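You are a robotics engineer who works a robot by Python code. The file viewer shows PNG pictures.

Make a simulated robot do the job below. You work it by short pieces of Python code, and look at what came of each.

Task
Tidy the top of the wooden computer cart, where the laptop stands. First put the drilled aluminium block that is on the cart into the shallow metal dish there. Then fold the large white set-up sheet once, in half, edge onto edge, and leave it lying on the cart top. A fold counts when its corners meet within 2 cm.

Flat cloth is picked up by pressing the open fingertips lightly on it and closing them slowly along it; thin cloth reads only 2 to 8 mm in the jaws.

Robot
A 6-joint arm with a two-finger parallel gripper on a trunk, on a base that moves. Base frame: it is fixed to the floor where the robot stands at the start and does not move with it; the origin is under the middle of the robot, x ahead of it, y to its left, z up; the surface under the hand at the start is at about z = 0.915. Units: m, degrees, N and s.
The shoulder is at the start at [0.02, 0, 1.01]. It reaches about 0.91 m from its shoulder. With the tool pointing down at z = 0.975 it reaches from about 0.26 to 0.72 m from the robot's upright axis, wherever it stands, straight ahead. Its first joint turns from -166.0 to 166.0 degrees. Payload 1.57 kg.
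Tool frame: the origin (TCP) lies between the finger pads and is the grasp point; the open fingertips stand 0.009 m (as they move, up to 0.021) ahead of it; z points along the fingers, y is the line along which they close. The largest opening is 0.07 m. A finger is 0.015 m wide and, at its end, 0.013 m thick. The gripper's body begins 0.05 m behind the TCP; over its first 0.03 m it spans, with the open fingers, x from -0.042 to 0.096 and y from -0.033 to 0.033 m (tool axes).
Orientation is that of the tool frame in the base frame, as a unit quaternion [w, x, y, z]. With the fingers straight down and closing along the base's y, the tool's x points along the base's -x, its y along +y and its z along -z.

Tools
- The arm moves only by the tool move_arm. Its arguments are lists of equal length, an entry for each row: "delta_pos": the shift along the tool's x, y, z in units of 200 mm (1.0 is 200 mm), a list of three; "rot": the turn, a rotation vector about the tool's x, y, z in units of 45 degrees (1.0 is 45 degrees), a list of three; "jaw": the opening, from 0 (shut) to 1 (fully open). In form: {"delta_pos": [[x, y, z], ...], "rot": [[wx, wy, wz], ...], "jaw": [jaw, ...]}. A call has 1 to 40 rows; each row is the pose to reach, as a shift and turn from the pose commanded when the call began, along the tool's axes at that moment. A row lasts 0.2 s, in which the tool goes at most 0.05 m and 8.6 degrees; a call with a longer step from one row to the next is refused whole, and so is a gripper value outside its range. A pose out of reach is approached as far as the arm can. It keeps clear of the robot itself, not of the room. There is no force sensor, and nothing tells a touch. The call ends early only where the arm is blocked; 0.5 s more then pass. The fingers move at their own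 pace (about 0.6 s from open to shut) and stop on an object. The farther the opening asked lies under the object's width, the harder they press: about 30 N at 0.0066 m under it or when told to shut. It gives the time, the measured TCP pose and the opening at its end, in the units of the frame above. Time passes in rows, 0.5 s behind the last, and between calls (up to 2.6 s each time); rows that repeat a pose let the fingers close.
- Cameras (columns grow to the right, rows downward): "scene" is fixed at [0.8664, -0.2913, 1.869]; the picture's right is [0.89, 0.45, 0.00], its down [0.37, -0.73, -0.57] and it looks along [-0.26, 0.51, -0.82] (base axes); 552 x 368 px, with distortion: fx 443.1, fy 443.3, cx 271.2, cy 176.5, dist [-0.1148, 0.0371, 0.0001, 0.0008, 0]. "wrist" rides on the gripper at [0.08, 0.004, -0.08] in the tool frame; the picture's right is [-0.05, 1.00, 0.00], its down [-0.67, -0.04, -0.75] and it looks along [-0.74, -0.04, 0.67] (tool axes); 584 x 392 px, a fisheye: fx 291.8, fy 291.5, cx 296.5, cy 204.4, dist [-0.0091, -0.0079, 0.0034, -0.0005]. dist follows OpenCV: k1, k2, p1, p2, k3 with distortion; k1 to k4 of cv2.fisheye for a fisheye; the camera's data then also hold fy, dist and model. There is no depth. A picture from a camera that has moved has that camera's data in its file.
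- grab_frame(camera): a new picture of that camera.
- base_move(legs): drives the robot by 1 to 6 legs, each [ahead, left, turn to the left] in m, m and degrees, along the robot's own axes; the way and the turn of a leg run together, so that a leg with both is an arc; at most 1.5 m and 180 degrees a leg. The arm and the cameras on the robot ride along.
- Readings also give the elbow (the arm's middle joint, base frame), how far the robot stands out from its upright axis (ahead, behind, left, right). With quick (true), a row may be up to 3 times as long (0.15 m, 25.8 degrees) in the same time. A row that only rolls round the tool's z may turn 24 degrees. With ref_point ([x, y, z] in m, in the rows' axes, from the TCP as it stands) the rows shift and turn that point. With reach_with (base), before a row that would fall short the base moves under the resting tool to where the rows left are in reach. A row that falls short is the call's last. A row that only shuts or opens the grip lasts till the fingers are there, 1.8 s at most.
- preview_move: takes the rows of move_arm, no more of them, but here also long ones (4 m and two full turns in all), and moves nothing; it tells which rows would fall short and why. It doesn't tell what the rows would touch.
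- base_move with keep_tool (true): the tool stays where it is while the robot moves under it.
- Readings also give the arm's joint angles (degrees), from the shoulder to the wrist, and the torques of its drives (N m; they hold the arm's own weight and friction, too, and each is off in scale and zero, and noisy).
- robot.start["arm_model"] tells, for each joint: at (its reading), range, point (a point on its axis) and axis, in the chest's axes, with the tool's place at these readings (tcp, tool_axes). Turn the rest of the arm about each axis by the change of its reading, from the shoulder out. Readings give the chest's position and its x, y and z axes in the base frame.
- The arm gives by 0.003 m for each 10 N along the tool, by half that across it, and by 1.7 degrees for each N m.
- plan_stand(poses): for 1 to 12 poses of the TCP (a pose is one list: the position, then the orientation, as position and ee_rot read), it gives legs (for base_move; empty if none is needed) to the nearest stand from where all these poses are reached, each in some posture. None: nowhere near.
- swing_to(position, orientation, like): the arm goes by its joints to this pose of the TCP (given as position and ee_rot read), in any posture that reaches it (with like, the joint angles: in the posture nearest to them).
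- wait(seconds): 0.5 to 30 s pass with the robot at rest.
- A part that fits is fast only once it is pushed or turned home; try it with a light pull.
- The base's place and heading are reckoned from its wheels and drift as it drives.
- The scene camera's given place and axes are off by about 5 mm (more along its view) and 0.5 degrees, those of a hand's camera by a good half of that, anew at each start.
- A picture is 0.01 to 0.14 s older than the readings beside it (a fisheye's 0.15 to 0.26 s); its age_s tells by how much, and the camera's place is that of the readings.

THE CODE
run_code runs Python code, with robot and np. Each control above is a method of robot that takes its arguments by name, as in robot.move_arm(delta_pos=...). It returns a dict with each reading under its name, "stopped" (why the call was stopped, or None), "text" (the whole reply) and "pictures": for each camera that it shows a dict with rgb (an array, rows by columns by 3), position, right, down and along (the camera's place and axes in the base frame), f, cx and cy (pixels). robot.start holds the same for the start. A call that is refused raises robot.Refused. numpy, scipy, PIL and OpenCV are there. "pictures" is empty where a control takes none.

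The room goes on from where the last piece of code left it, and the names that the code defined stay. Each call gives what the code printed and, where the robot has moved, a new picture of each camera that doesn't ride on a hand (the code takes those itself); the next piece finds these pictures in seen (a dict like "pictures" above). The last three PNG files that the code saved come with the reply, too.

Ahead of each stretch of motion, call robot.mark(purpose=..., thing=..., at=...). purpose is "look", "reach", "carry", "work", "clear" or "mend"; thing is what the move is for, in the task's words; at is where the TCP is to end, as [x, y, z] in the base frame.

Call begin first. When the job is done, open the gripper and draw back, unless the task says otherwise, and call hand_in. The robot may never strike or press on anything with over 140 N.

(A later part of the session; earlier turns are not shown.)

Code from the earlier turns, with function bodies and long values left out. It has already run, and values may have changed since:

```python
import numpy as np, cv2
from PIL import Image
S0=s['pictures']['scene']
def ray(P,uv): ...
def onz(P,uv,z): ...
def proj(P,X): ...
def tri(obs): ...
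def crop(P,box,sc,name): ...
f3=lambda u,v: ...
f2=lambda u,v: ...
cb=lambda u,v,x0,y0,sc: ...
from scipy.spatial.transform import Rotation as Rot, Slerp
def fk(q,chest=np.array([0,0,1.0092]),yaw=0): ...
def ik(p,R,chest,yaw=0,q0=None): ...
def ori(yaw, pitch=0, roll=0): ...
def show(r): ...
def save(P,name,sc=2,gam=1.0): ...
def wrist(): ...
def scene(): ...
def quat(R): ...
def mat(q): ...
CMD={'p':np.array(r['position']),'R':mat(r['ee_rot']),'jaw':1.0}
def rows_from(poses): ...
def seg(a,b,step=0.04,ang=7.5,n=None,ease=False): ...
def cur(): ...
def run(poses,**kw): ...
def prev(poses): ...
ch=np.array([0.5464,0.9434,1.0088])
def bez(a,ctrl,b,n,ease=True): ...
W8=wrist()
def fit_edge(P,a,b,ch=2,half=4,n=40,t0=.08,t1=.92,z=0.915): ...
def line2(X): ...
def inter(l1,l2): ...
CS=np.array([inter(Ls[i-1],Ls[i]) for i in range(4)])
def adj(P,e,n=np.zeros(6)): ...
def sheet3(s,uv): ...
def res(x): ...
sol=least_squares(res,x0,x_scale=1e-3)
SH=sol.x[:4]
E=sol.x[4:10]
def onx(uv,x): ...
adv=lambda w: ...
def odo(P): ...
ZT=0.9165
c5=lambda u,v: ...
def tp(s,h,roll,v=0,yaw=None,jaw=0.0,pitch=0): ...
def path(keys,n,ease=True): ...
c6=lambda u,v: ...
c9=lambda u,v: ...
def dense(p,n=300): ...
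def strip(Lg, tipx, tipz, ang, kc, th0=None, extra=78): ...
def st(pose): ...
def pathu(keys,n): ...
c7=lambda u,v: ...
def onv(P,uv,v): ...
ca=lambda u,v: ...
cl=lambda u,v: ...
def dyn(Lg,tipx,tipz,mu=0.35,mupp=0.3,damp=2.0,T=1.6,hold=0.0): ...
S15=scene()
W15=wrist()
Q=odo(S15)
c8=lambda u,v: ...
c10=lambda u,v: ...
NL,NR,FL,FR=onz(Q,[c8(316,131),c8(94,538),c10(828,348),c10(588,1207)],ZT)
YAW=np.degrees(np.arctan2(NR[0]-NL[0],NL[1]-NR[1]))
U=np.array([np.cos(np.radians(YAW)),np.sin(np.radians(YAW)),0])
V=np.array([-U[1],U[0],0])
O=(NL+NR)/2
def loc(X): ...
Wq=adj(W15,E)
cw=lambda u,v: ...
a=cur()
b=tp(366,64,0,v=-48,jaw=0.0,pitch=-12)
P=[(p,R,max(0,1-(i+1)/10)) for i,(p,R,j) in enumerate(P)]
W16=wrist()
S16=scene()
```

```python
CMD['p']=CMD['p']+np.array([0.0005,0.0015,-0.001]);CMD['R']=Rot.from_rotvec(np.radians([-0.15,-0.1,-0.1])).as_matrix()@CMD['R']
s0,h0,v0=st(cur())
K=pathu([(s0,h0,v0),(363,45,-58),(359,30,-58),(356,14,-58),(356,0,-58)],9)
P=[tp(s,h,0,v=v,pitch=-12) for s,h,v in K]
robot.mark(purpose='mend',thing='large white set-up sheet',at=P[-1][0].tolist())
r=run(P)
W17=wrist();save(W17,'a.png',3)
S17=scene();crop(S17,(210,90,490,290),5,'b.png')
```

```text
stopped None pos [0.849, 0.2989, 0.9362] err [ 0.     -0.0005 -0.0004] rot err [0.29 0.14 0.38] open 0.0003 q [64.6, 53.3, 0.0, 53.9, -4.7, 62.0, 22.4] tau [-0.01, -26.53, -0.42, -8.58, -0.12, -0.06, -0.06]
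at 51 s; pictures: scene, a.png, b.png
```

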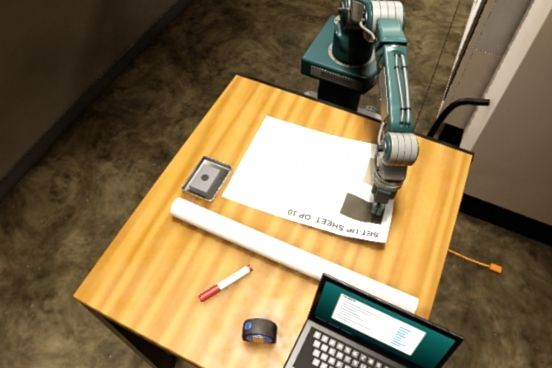

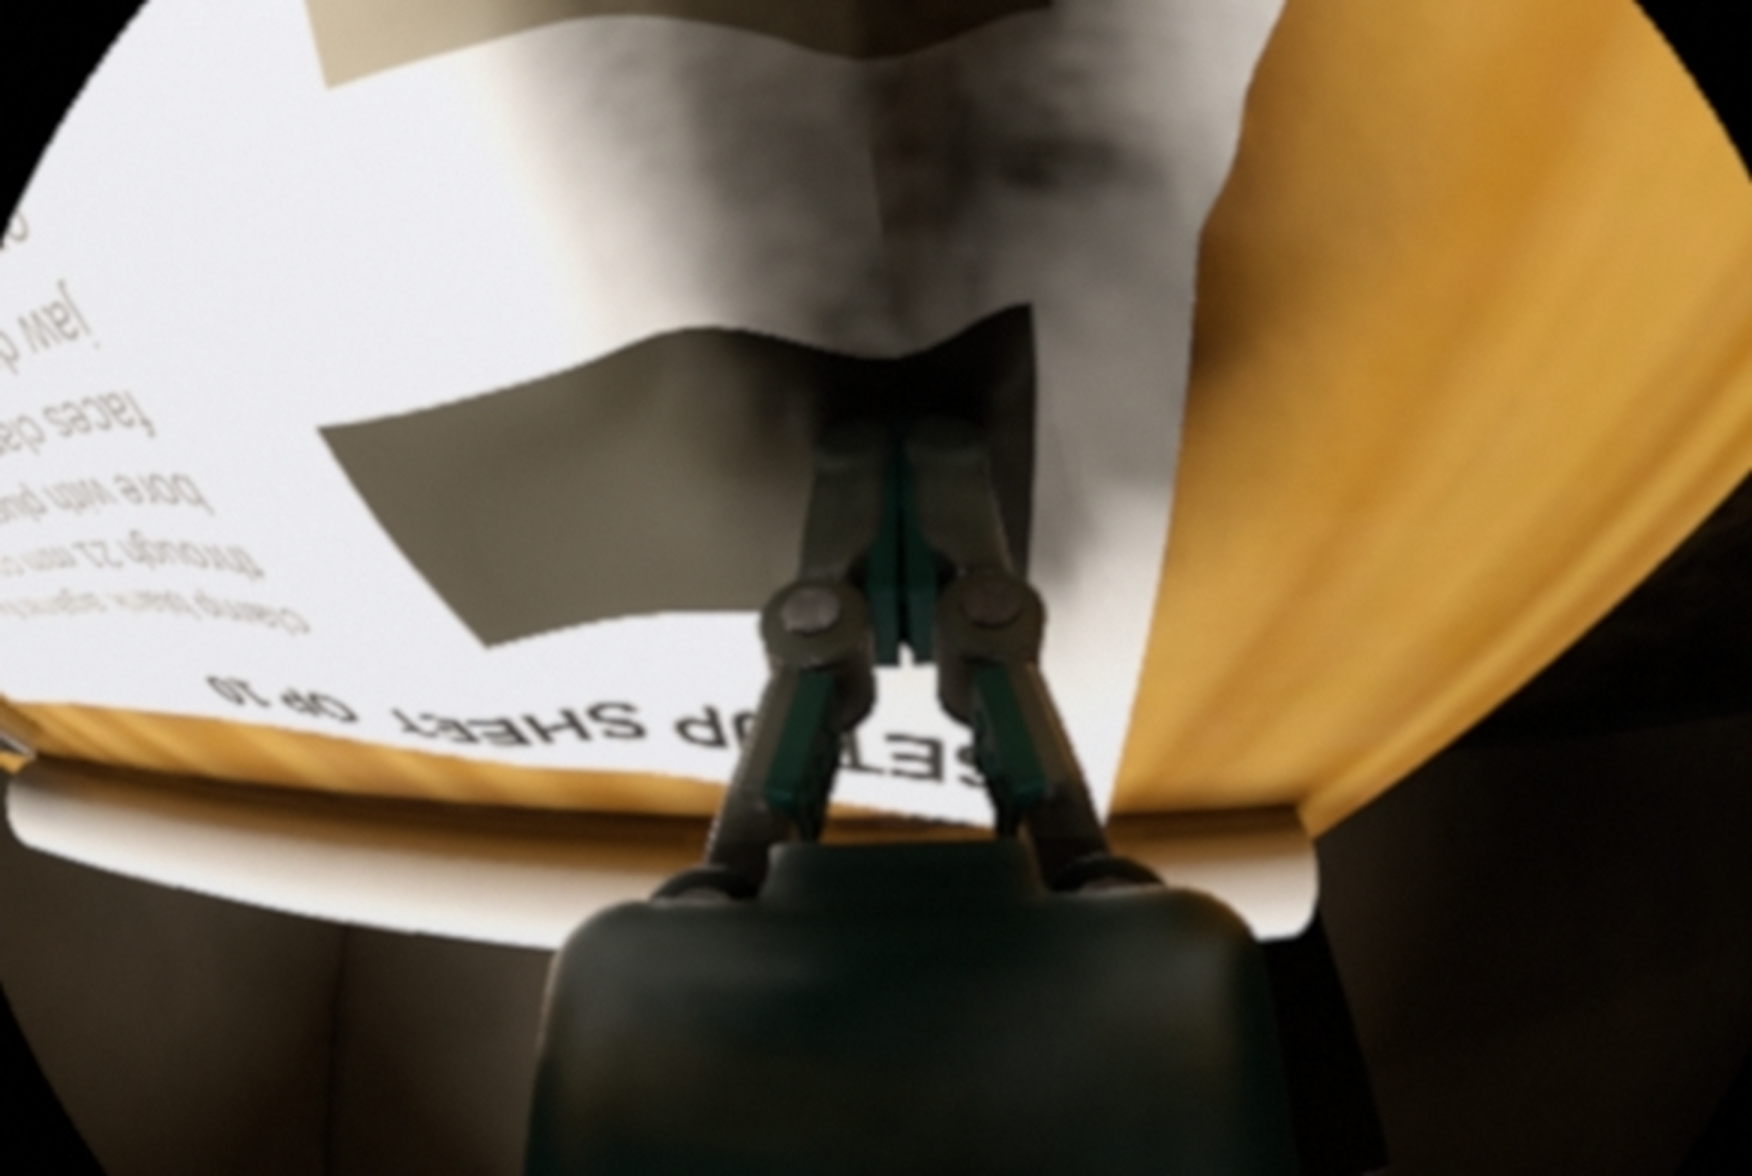

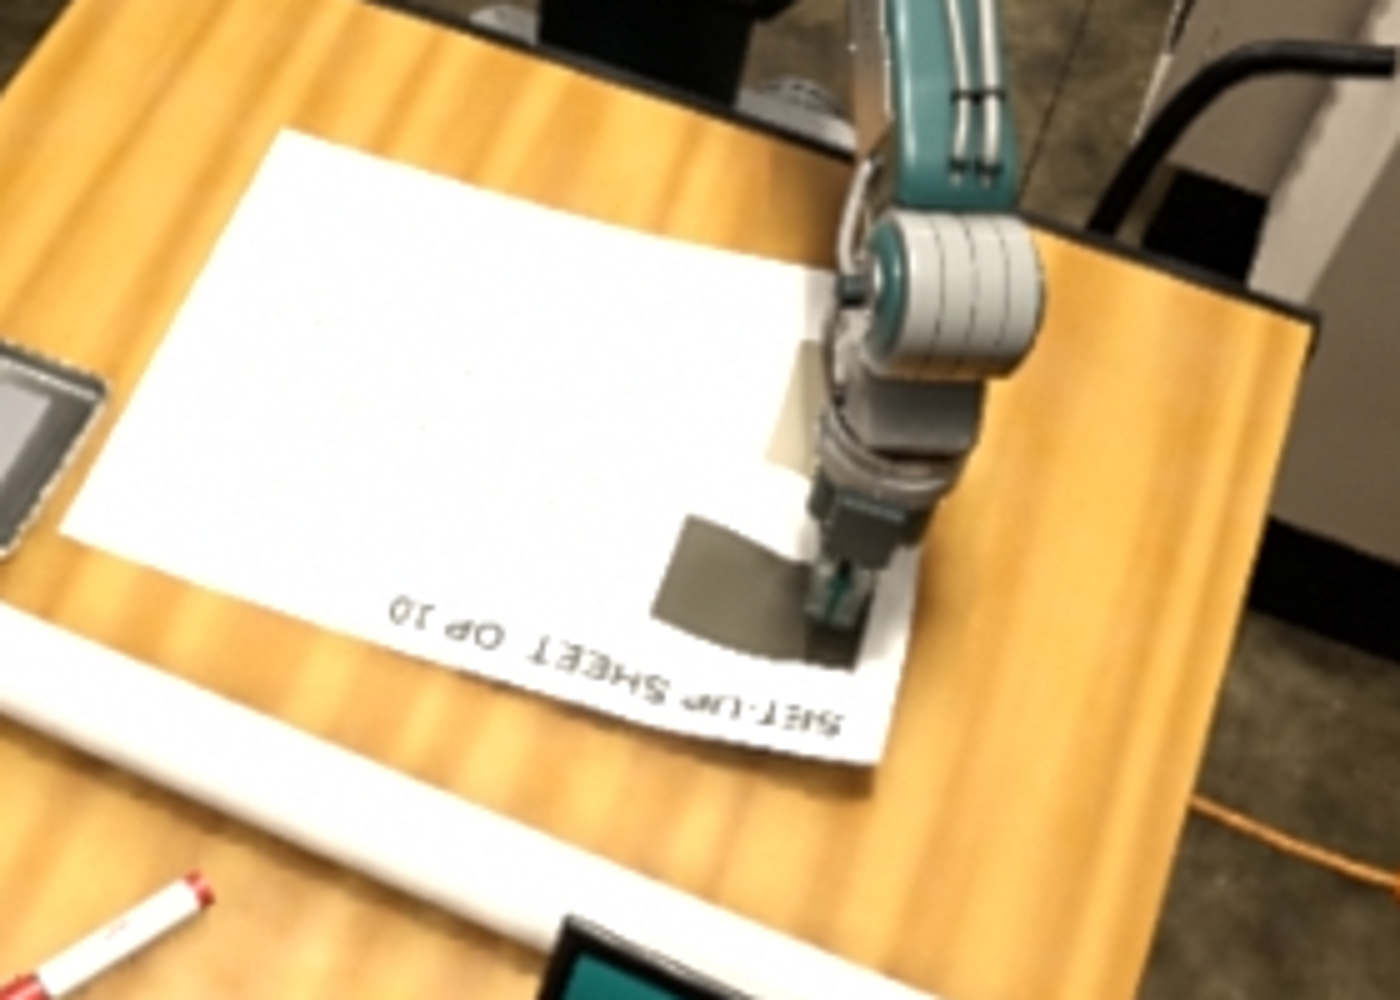

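```python
K=[(356,14,-58),(356,28,-52),(355,33,-32),(355,30,-10),(355,18,-3),(355,7,-3),(355,0,-3),(355,-4,-3),(355,-5,-3)]
P=[tp(s,h,0,v=v,pitch=-12*(1-min(1,i/5))) for i,(s,h,v) in enumerate(K)]
robot.mark(purpose='mend',thing='large white set-up sheet',at=P[-1][0].tolist())
prev(P)
r=run(P)
W18=wrist();save(W18,'a.png',3)
S18=scene();crop(S18,(210,90,490,290),5,'b.png')
```

```text
every row is in reach
stopped None pos [0.8431, 0.3496, 0.9362] err [-0.0014 -0.0003  0.0042] rot err [-0.09  0.24  0.45] open 0.0003 q [64.3, 50.4, 0.0, 58.9, -0.2, 70.5, 20.9] tau [-0.57, -19.84, -0.5, -6.31, 0.12, -0.11, -0.07]
at 53 s; pictures: scene, a.png, b.png
```

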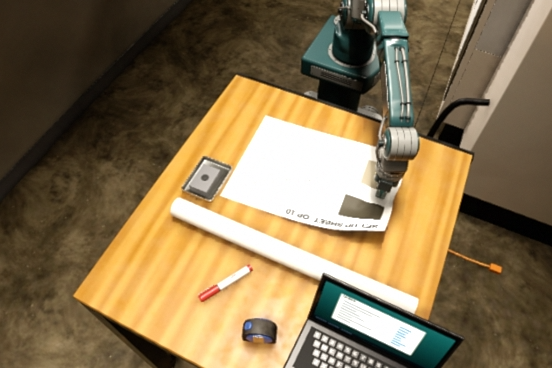

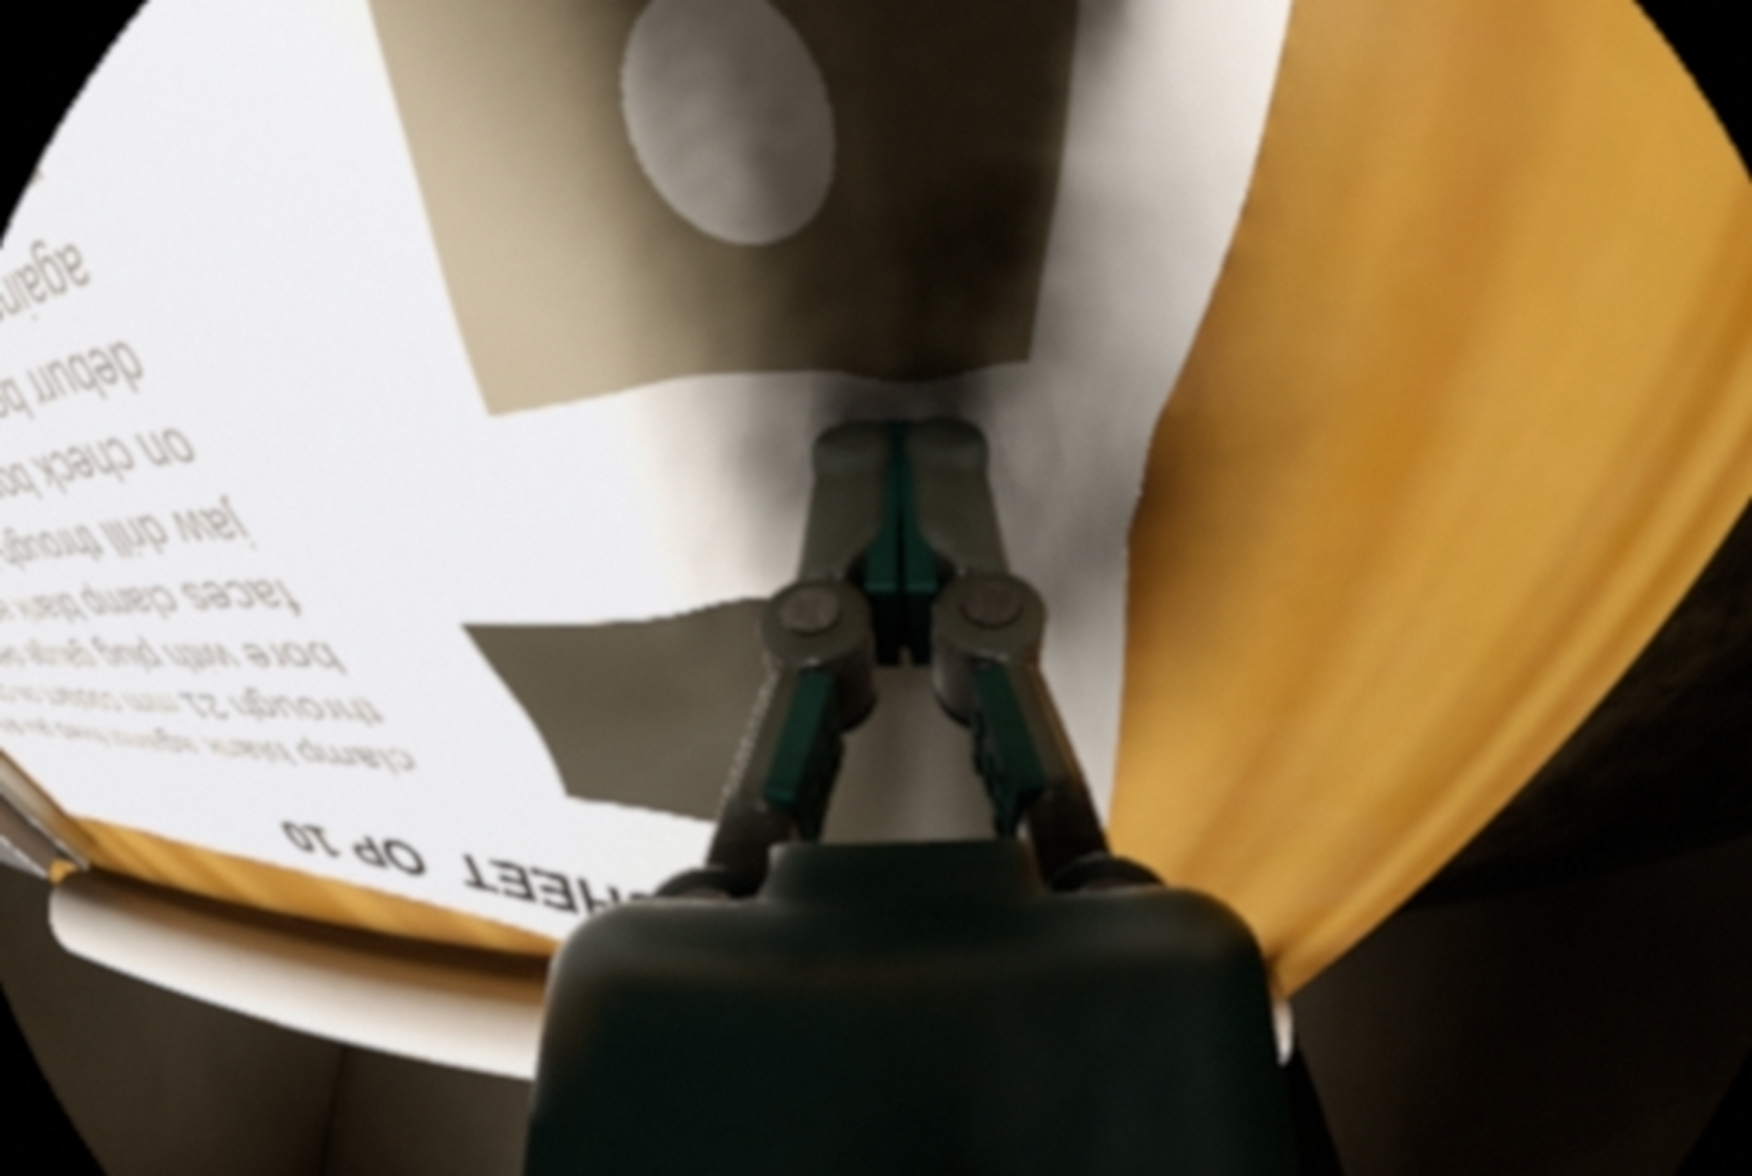

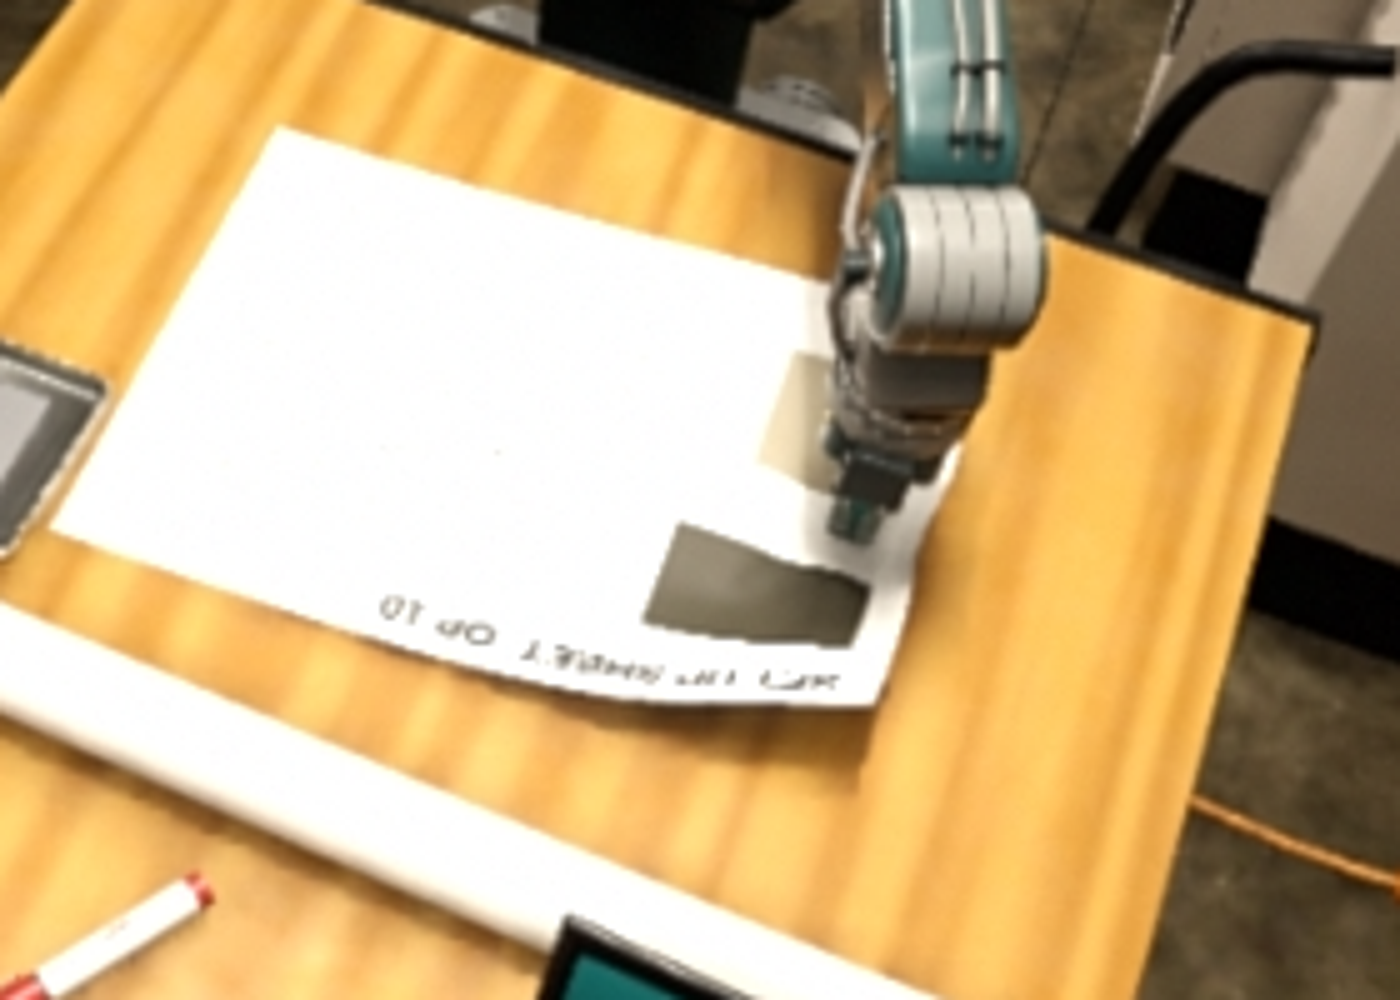

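```python
P=[tp(s,h,0,v=-3,jaw=j) for s,h,j in [(355,3,0),(354,18,0),(348,35,0),(335,48,0)]]
robot.mark(purpose='clear',thing='large white set-up sheet',at=P[-1][0].tolist())
r=run(P)
W19=wrist();save(W19,'a.png',3)
S19=scene();crop(S19,(210,90,490,290),5,'b.png')
```

```text
stopped None pos [0.8246, 0.3484, 0.9873] err [ 0.     -0.0002  0.0023] rot err [-0.01  0.16  0.45] open 0.0003 q [66.0, 46.8, 0.0, 57.1, -0.1, 76.0, 19.2] tau [-0.33, -24.61, -0.41, -8.99, -0.07, 0.28, -0.03]
at 55 s; pictures: scene, a.png, b.png
```

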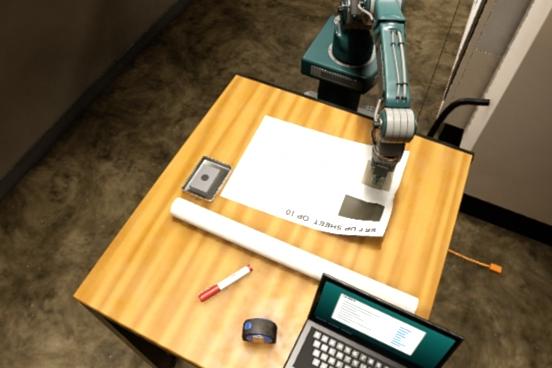

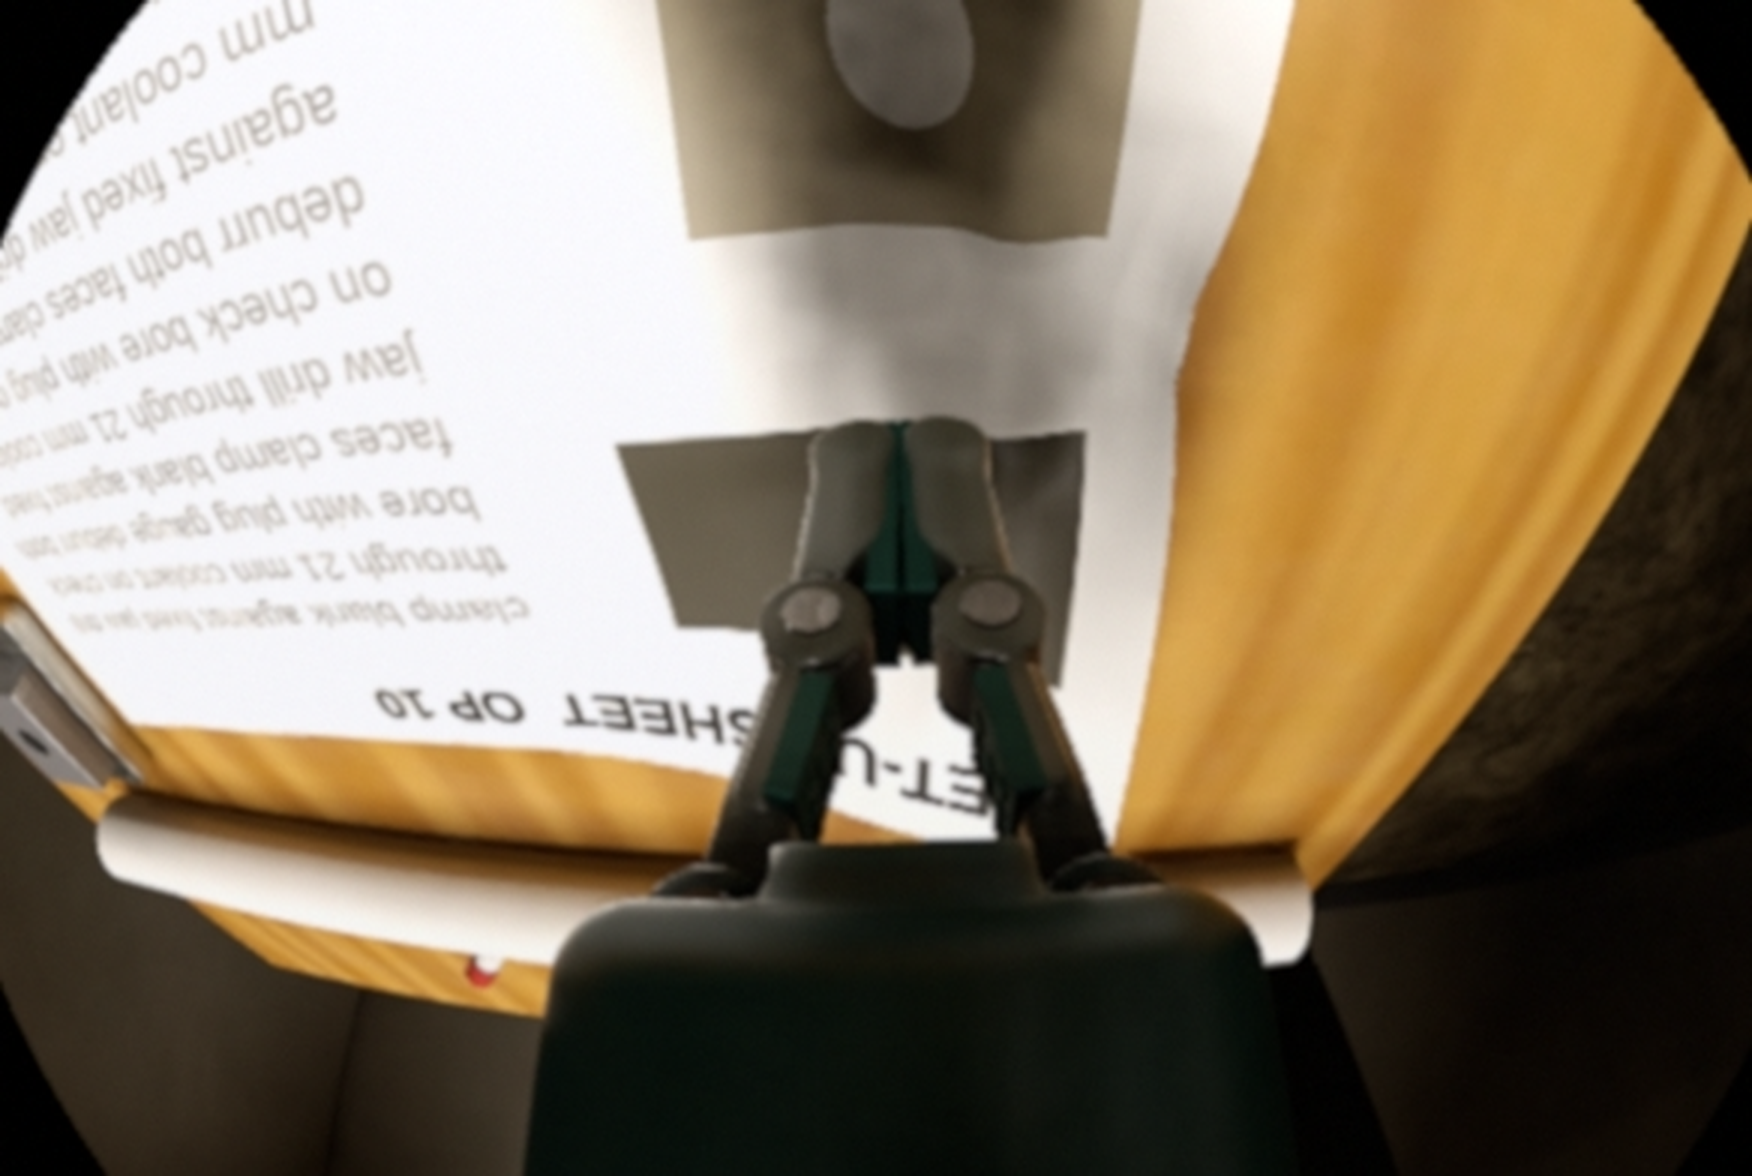

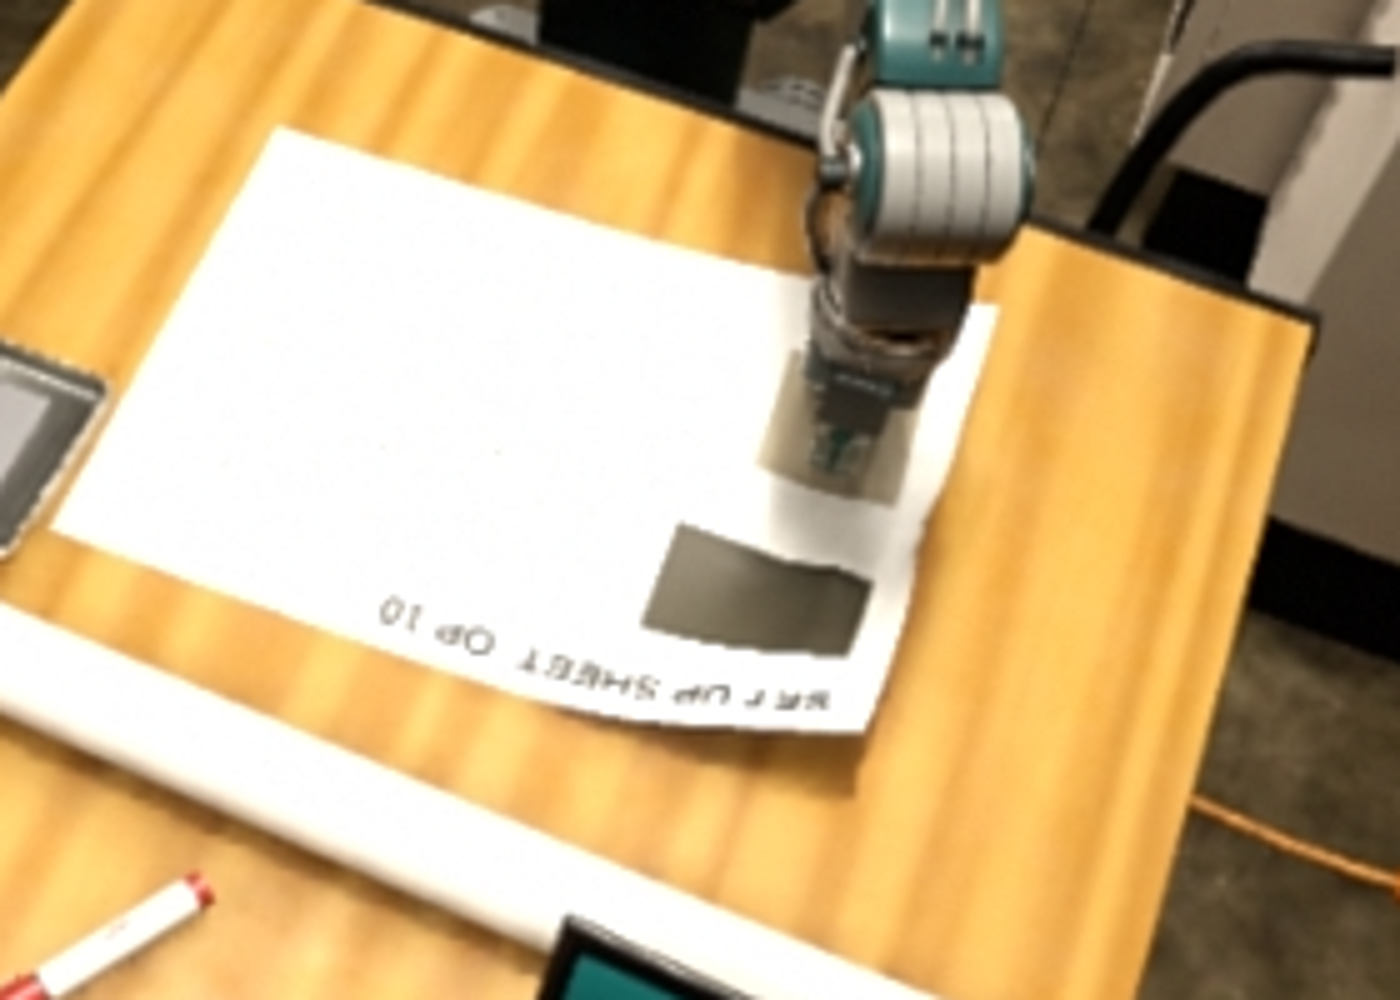

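```python
Q=odo(S19)
NL,NR=onz(Q,[c8(277,125),c8(50,528)],ZT)
YAW=np.degrees(np.arctan2(NR[0]-NL[0],NL[1]-NR[1]));U=np.array([np.cos(np.radians(YAW)),np.sin(np.radians(YAW)),0]);V=np.array([-U[1],U[0],0]);O=(NL+NR)/2;print(YAW,O,np.linalg.norm(NL-NR))
print(onv(Q,[c8(866,735)],-148),onv(Q,[c8(998,305)],148))
CMD['p']=CMD['p']+np.array([-0.0005,-0.0003,0.001]);CMD['R']=Rot.from_rotvec(np.radians([0.05,0.16,0.4])).as_matrix()@CMD['R']
a=cur();b=tp(211,22,0,jaw=1.0)
robot.mark(purpose='reach',thing='large white set-up sheet',at=tp(211,-14,0)[0].tolist())
P=bez(a,[tp(225,52,0)[0]],b,7)
P=[(p,R,min(1,(i+1)/5)) for i,(p,R,j) in enumerate(P)]
r=run(P)
W20=wrist();save(W20,'a.png',3)
S20=scene();crop(S20,(210,90,490,290),5,'b.png')
```

```text
3.8117150152730104 [0.4673 0.3234 0.9165] 0.2999113618895919
[[411.577   69.6123]] [[417.3124  35.2317]]
stopped None pos [0.6775, 0.3361, 0.9603] err [-0.0004 -0.0013  0.0013] rot err [ 0.07  0.25 -0.  ] open 0.07 q [79.0, 41.9, 0.0, 70.5, -0.2, 67.6, 6.8] tau [-0.31, -23.29, -0.46, -8.61, -0.07, 0.24, -0.01]
at 57 s; pictures: scene, a.png, b.png
```

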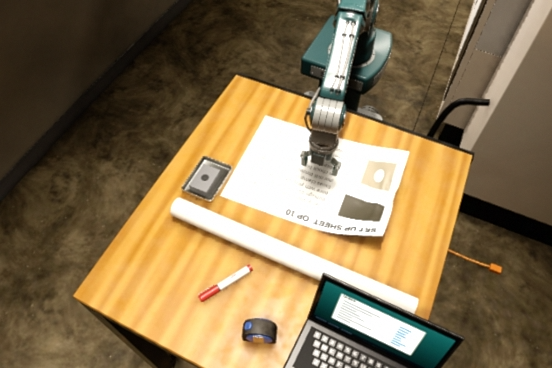

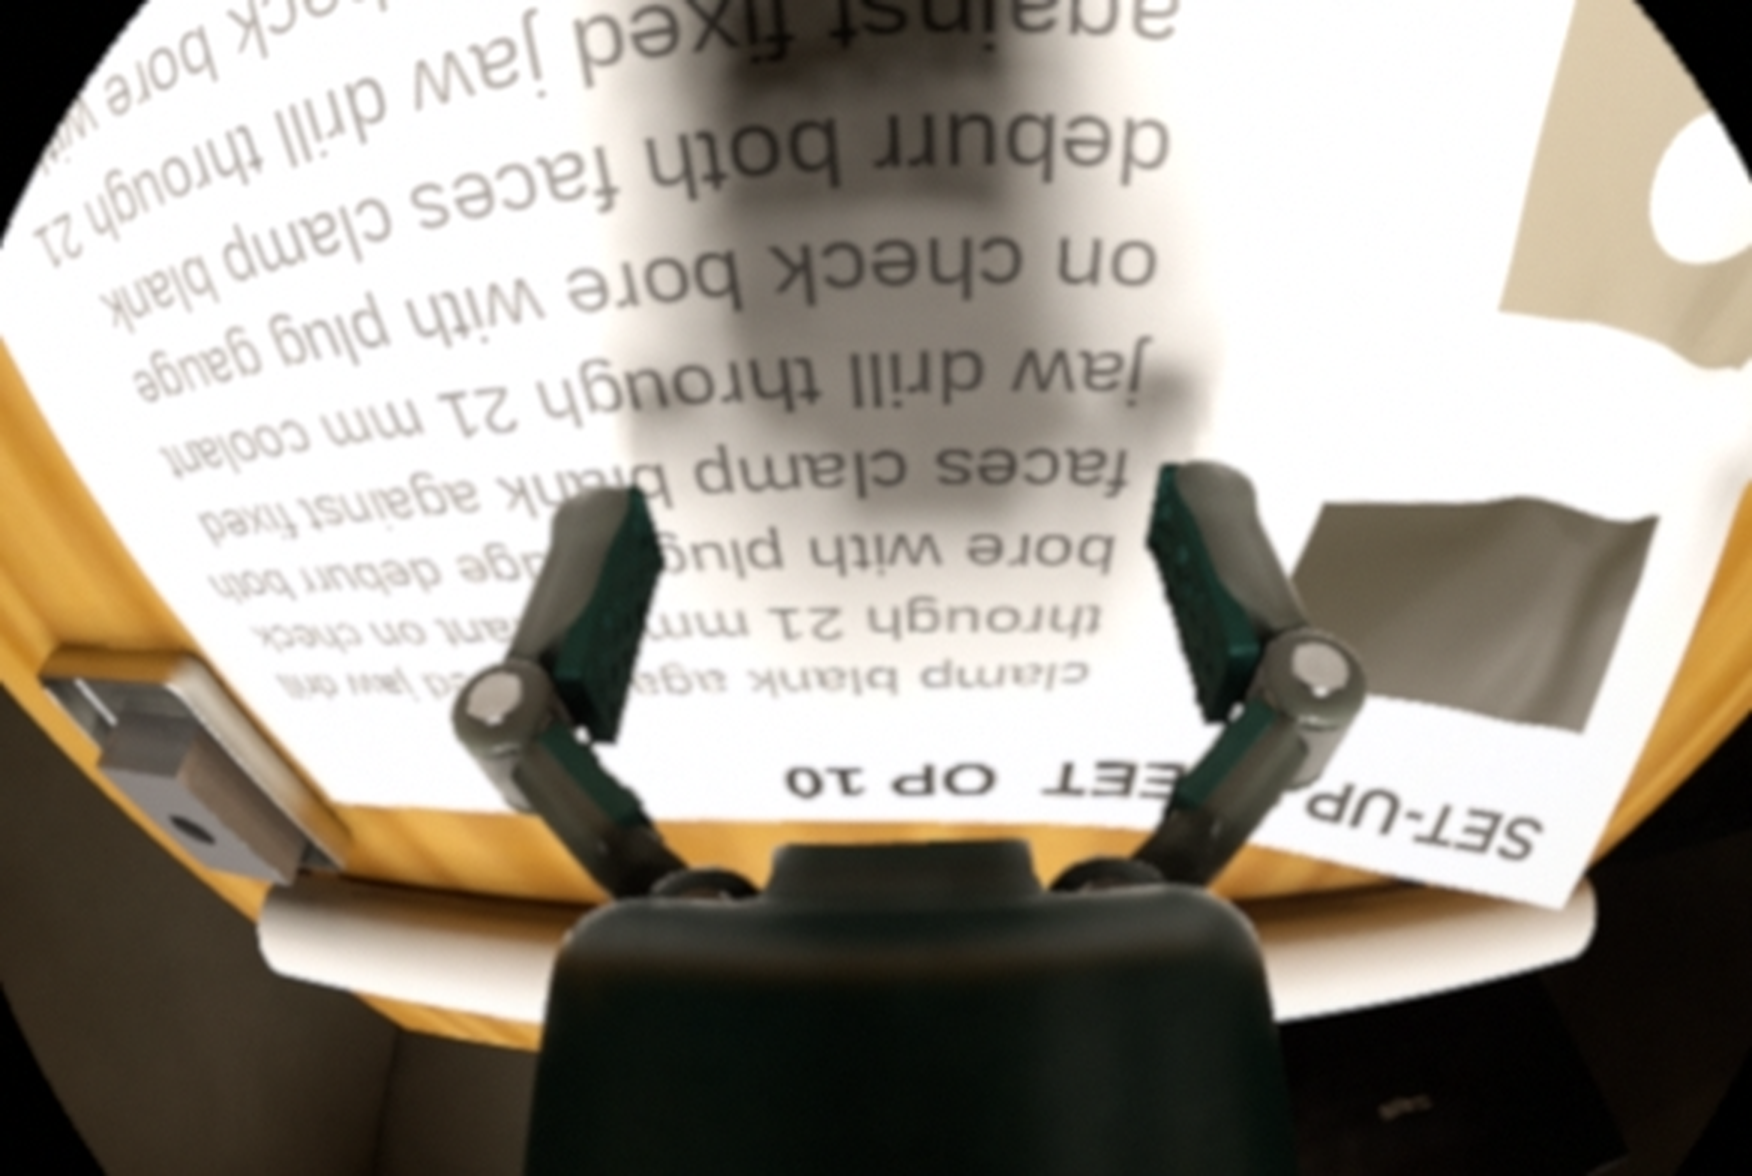

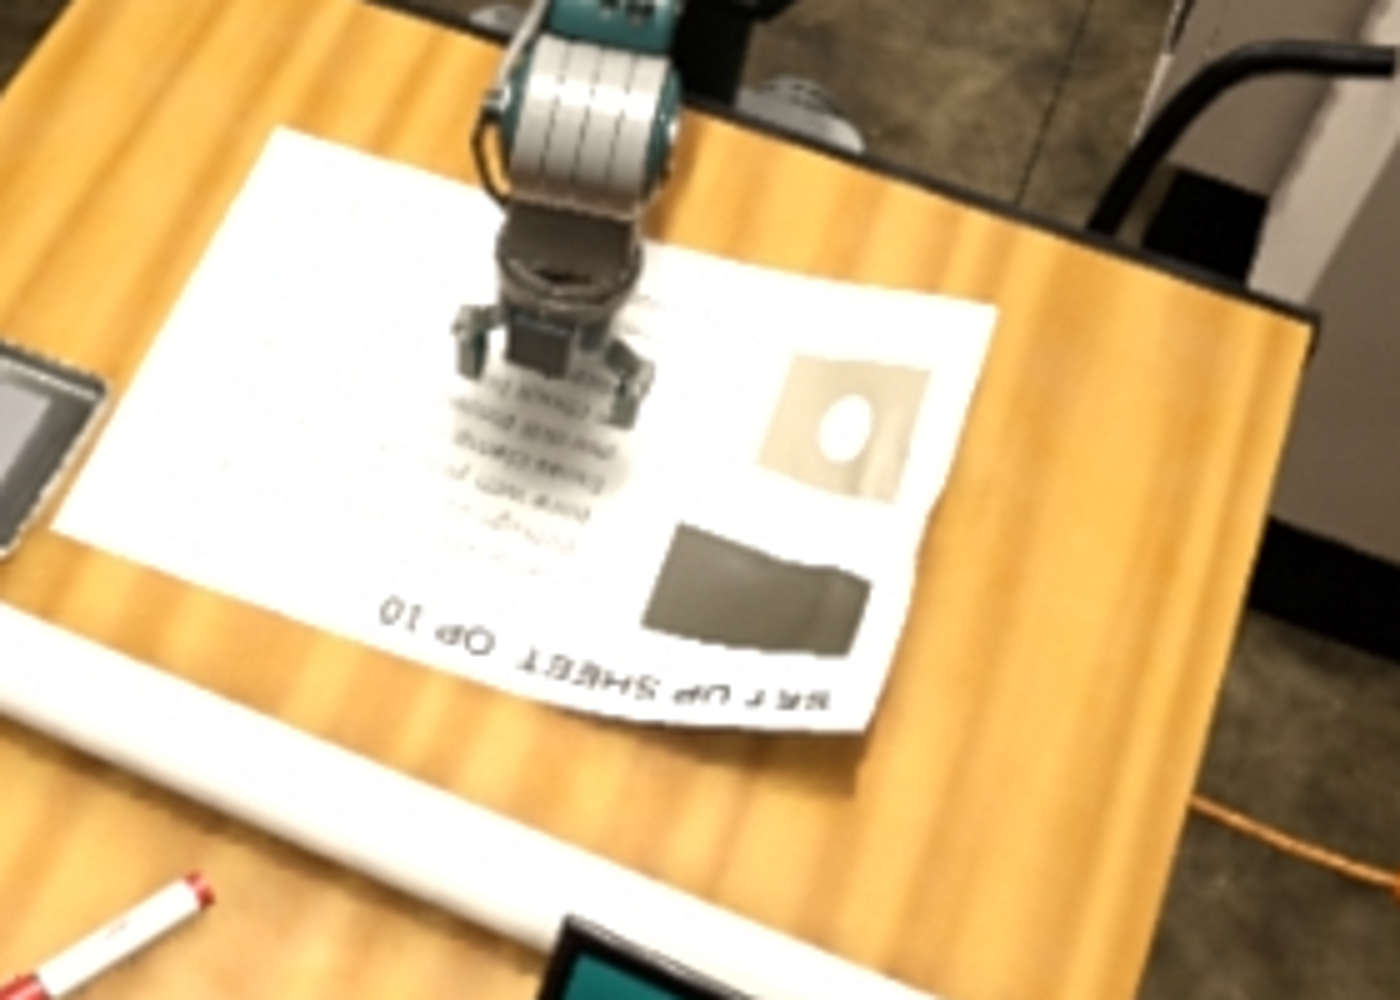

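```python
def ortho(P,O_,U_,z,ur=(-20,440),vr=(-170,170),sc=3):
    V_=np.array([-U_[1],U_[0],0]);us=np.arange(ur[0],ur[1],1/sc);vs=np.arange(vr[1],vr[0],-1/sc)
    uu,vv=np.meshgrid(us,vs);X=O_+uu[...,None]*U_/1000+vv[...,None]*V_/1000;X[...,2]=z
    uv=proj(P,X.reshape(-1,3)).reshape(*uu.shape,2).astype(np.float32)
    return cv2.remap(P['rgb'],uv[...,0],uv[...,1],cv2.INTER_CUBIC)
U0=np.array([np.cos(SH[2]),np.sin(SH[2]),0]);O0=sheet3(SH,[-.21,0])
A8=ortho(adj(W8,E,sol.x[40:46]),O0,U0,SH[3])
A20=ortho(adj(W20,E),O,U,SH[3])
AS=ortho(S0,np.r_[(CS[0]+CS[3])/2,0.915]+np.array([0.0017,0,0]),np.array([np.cos(np.radians(4.32)),np.sin(np.radians(4.32)),0]),0.915)
for A,nm in((A8,'a.png'),(A20,'b.png'),(AS,'c.png')):
    A=A.copy()
    for u in(0,210,420):cv2.line(A,((u+20)*3,0),((u+20)*3,1020),(255,0,0),1)
    for v in(-148.5,0,148.5):cv2.line(A,(0,int((170-v)*3)),(1380,int((170-v)*3)),(255,0,0),1)
    Image.fromarray(A).save(nm)
print(loc(np.array(r['position'])))
```

```text
[[211.  -1.  44.]]
at 57 s; pictures: a.png, b.png, c.png
```

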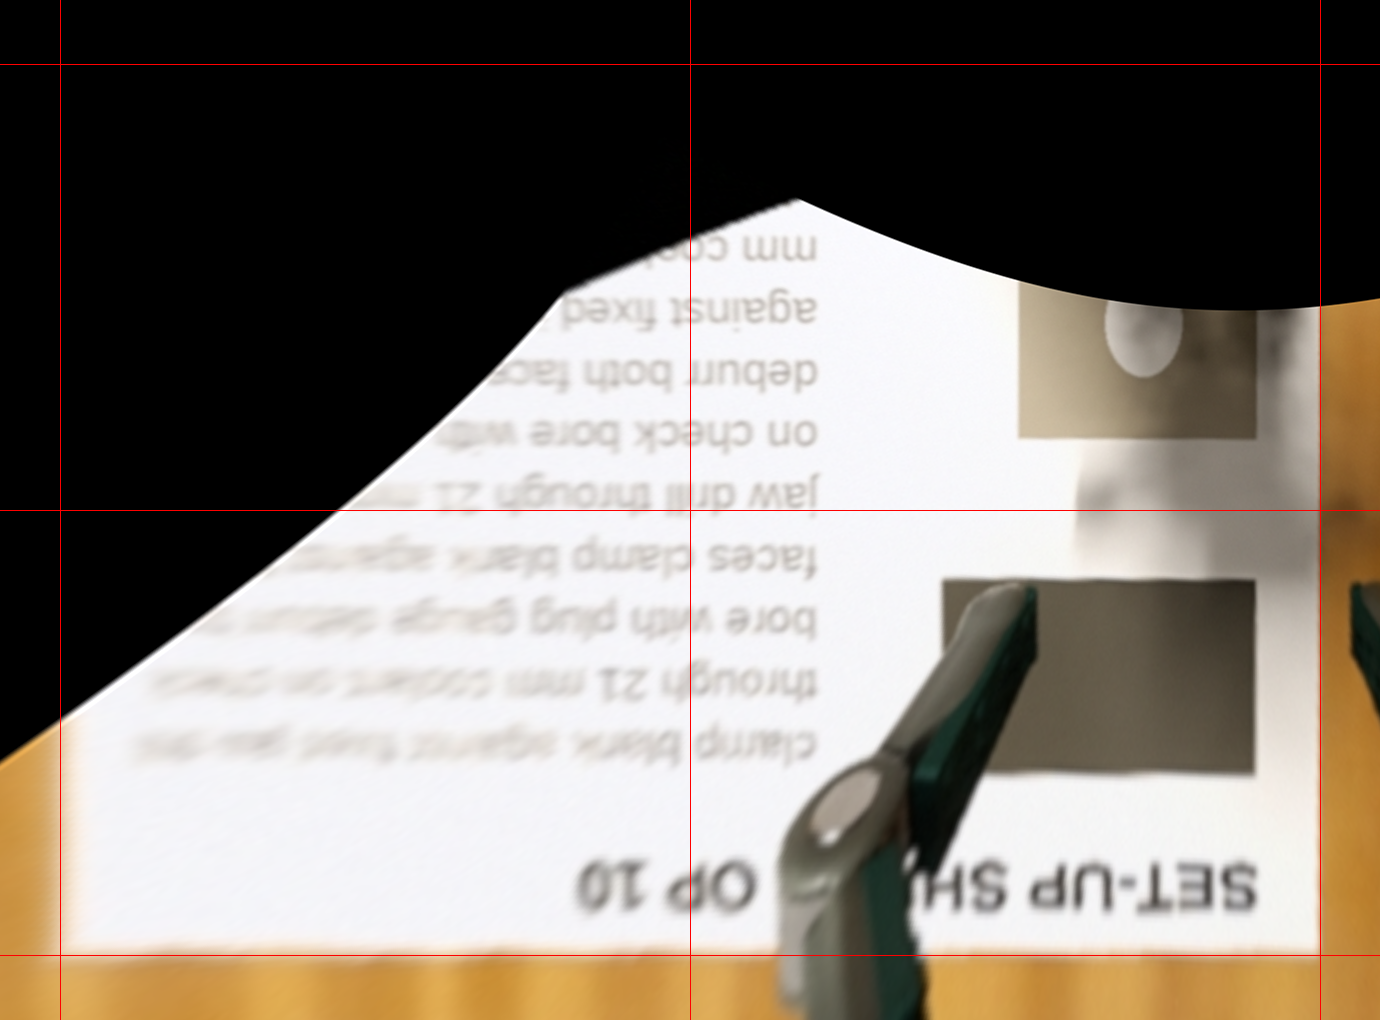

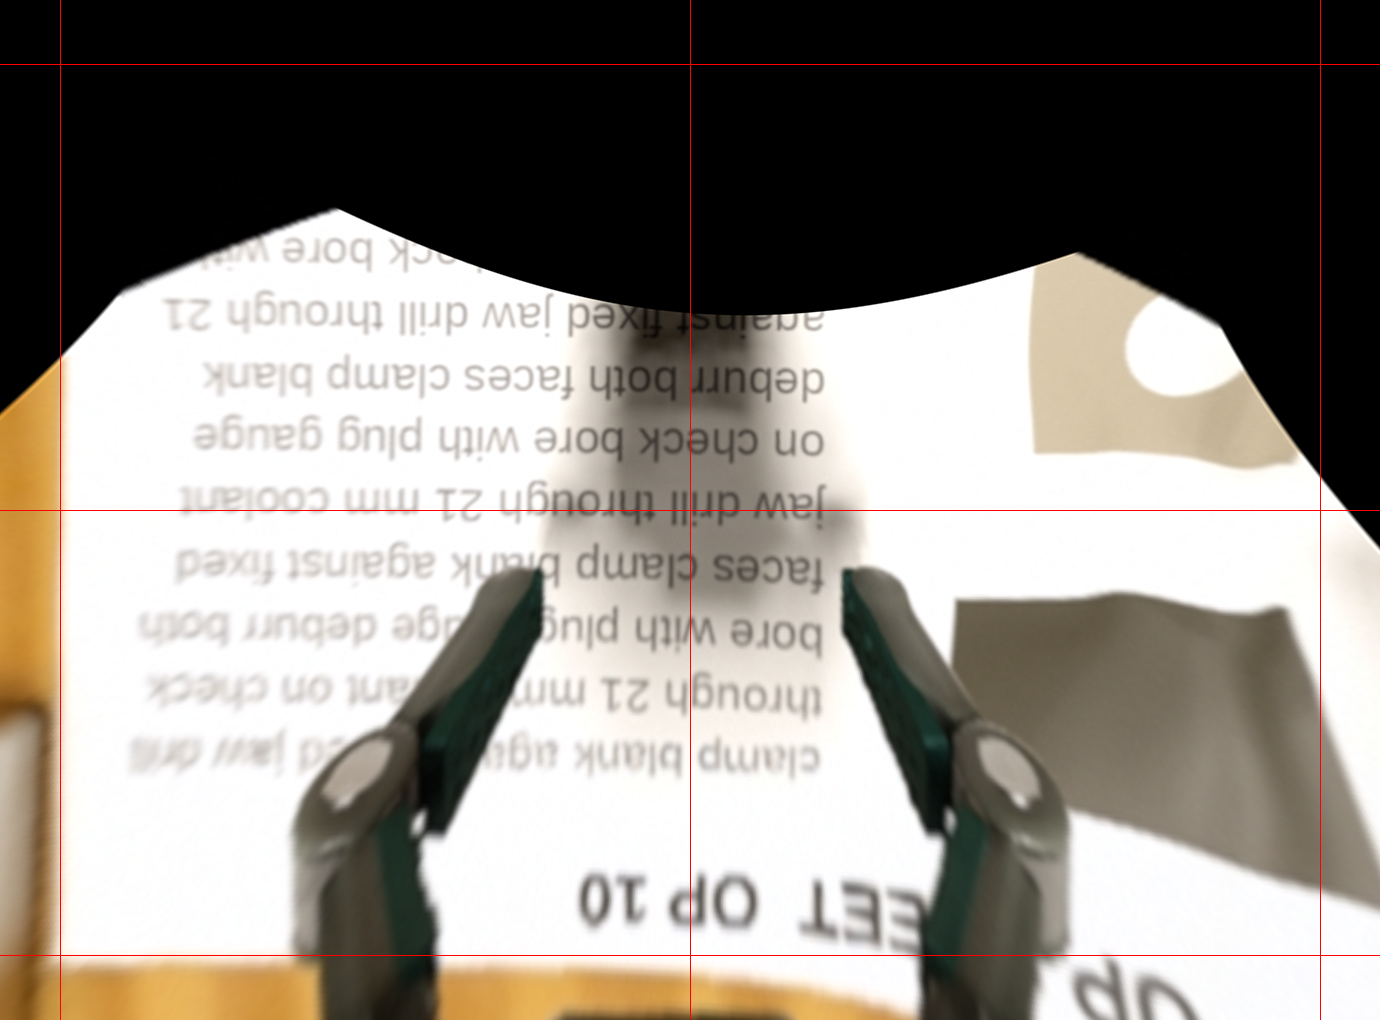

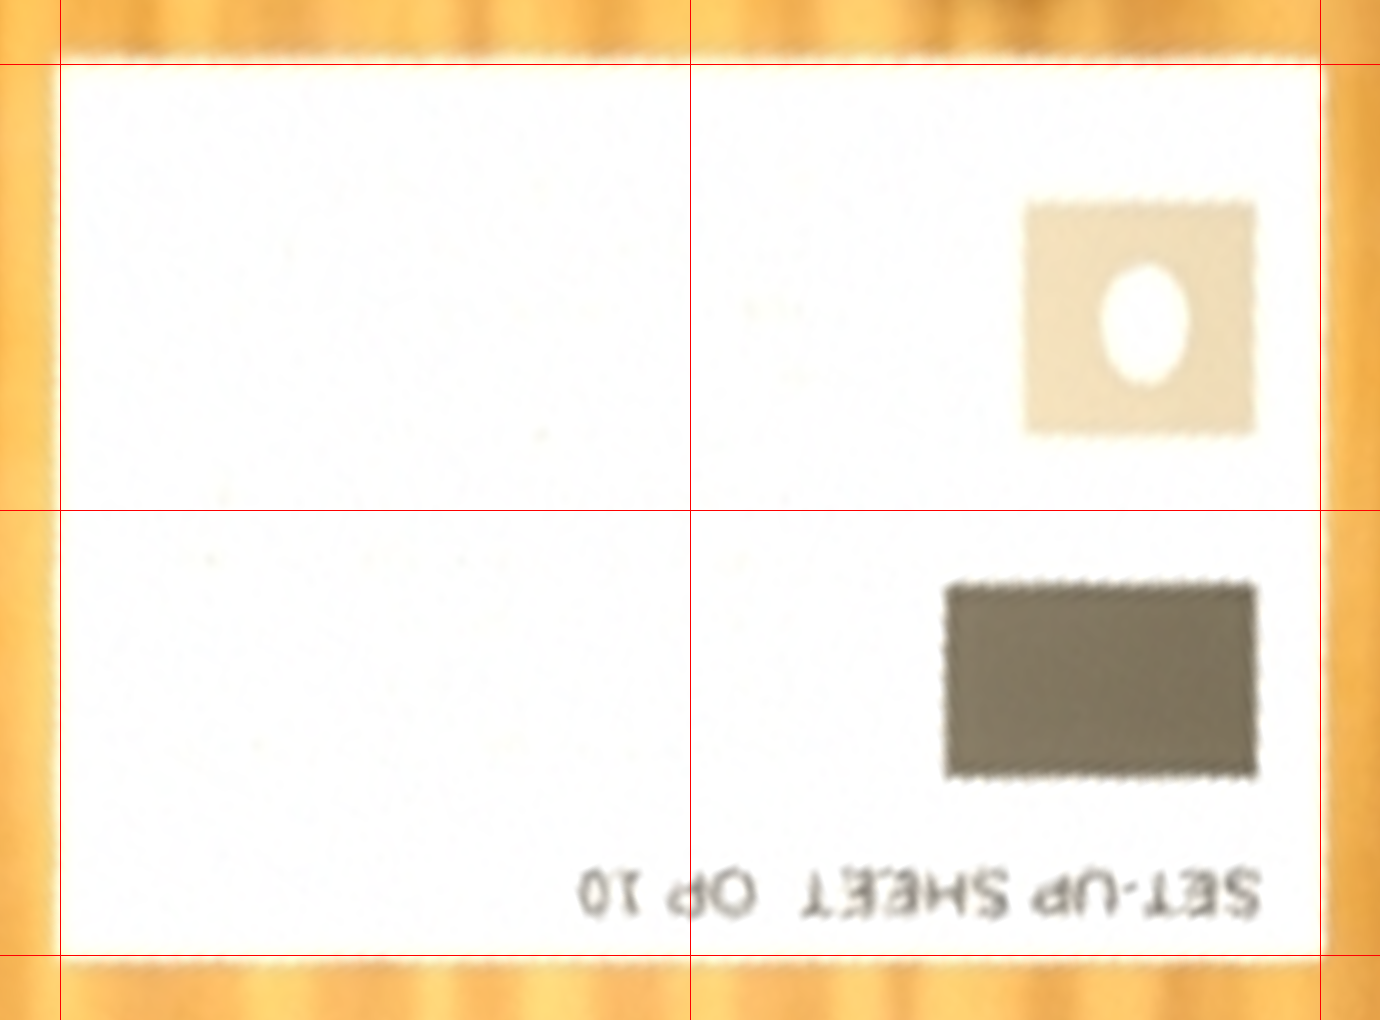

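```python
a=cur();Rc=Rot.from_euler('z',-0.45,degrees=True).as_matrix()@Rot.from_rotvec(np.radians([-0.05,-0.15,0])).as_matrix()@a[1]
g=a[0]-V*0.001;g[2]=0.9205
robot.mark(purpose='reach',thing='large white set-up sheet',at=g.tolist())
b=(g+[0,0,0.009],Rc,1.0)
P=seg(a,b,n=2)+seg(b,(g,Rc,1.0),n=3)
r=run(P)
W21=wrist();save(W21,'a.png',3)
A=ortho(adj(W21,E),O,U,SH[3]+0.001,ur=(130,290),vr=(-80,60),sc=8);cv2.line(A,(640,0),(640,1120),(255,0,0),1);Image.fromarray(A).save('b.png')
A=ortho(adj(W8,E,sol.x[40:46]),O0,U0,SH[3],ur=(130,290),vr=(-80,60),sc=8);cv2.line(A,(640,0),(640,1120),(255,0,0),1);Image.fromarray(A).save('c.png')
```

```text
stopped None pos [0.6768, 0.3362, 0.9234] err [-0.0011 -0.0002  0.0029] rot err [ 0.06 -0.01  0.04] open 0.07 q [79.0, 44.1, 0.0, 72.4, 0.1, 63.4, 7.2] tau [-0.34, -17.99, -0.5, -5.64, -0.27, -0.03, -0.05]
at 59 s; pictures: scene, a.png, b.png, c.png
```

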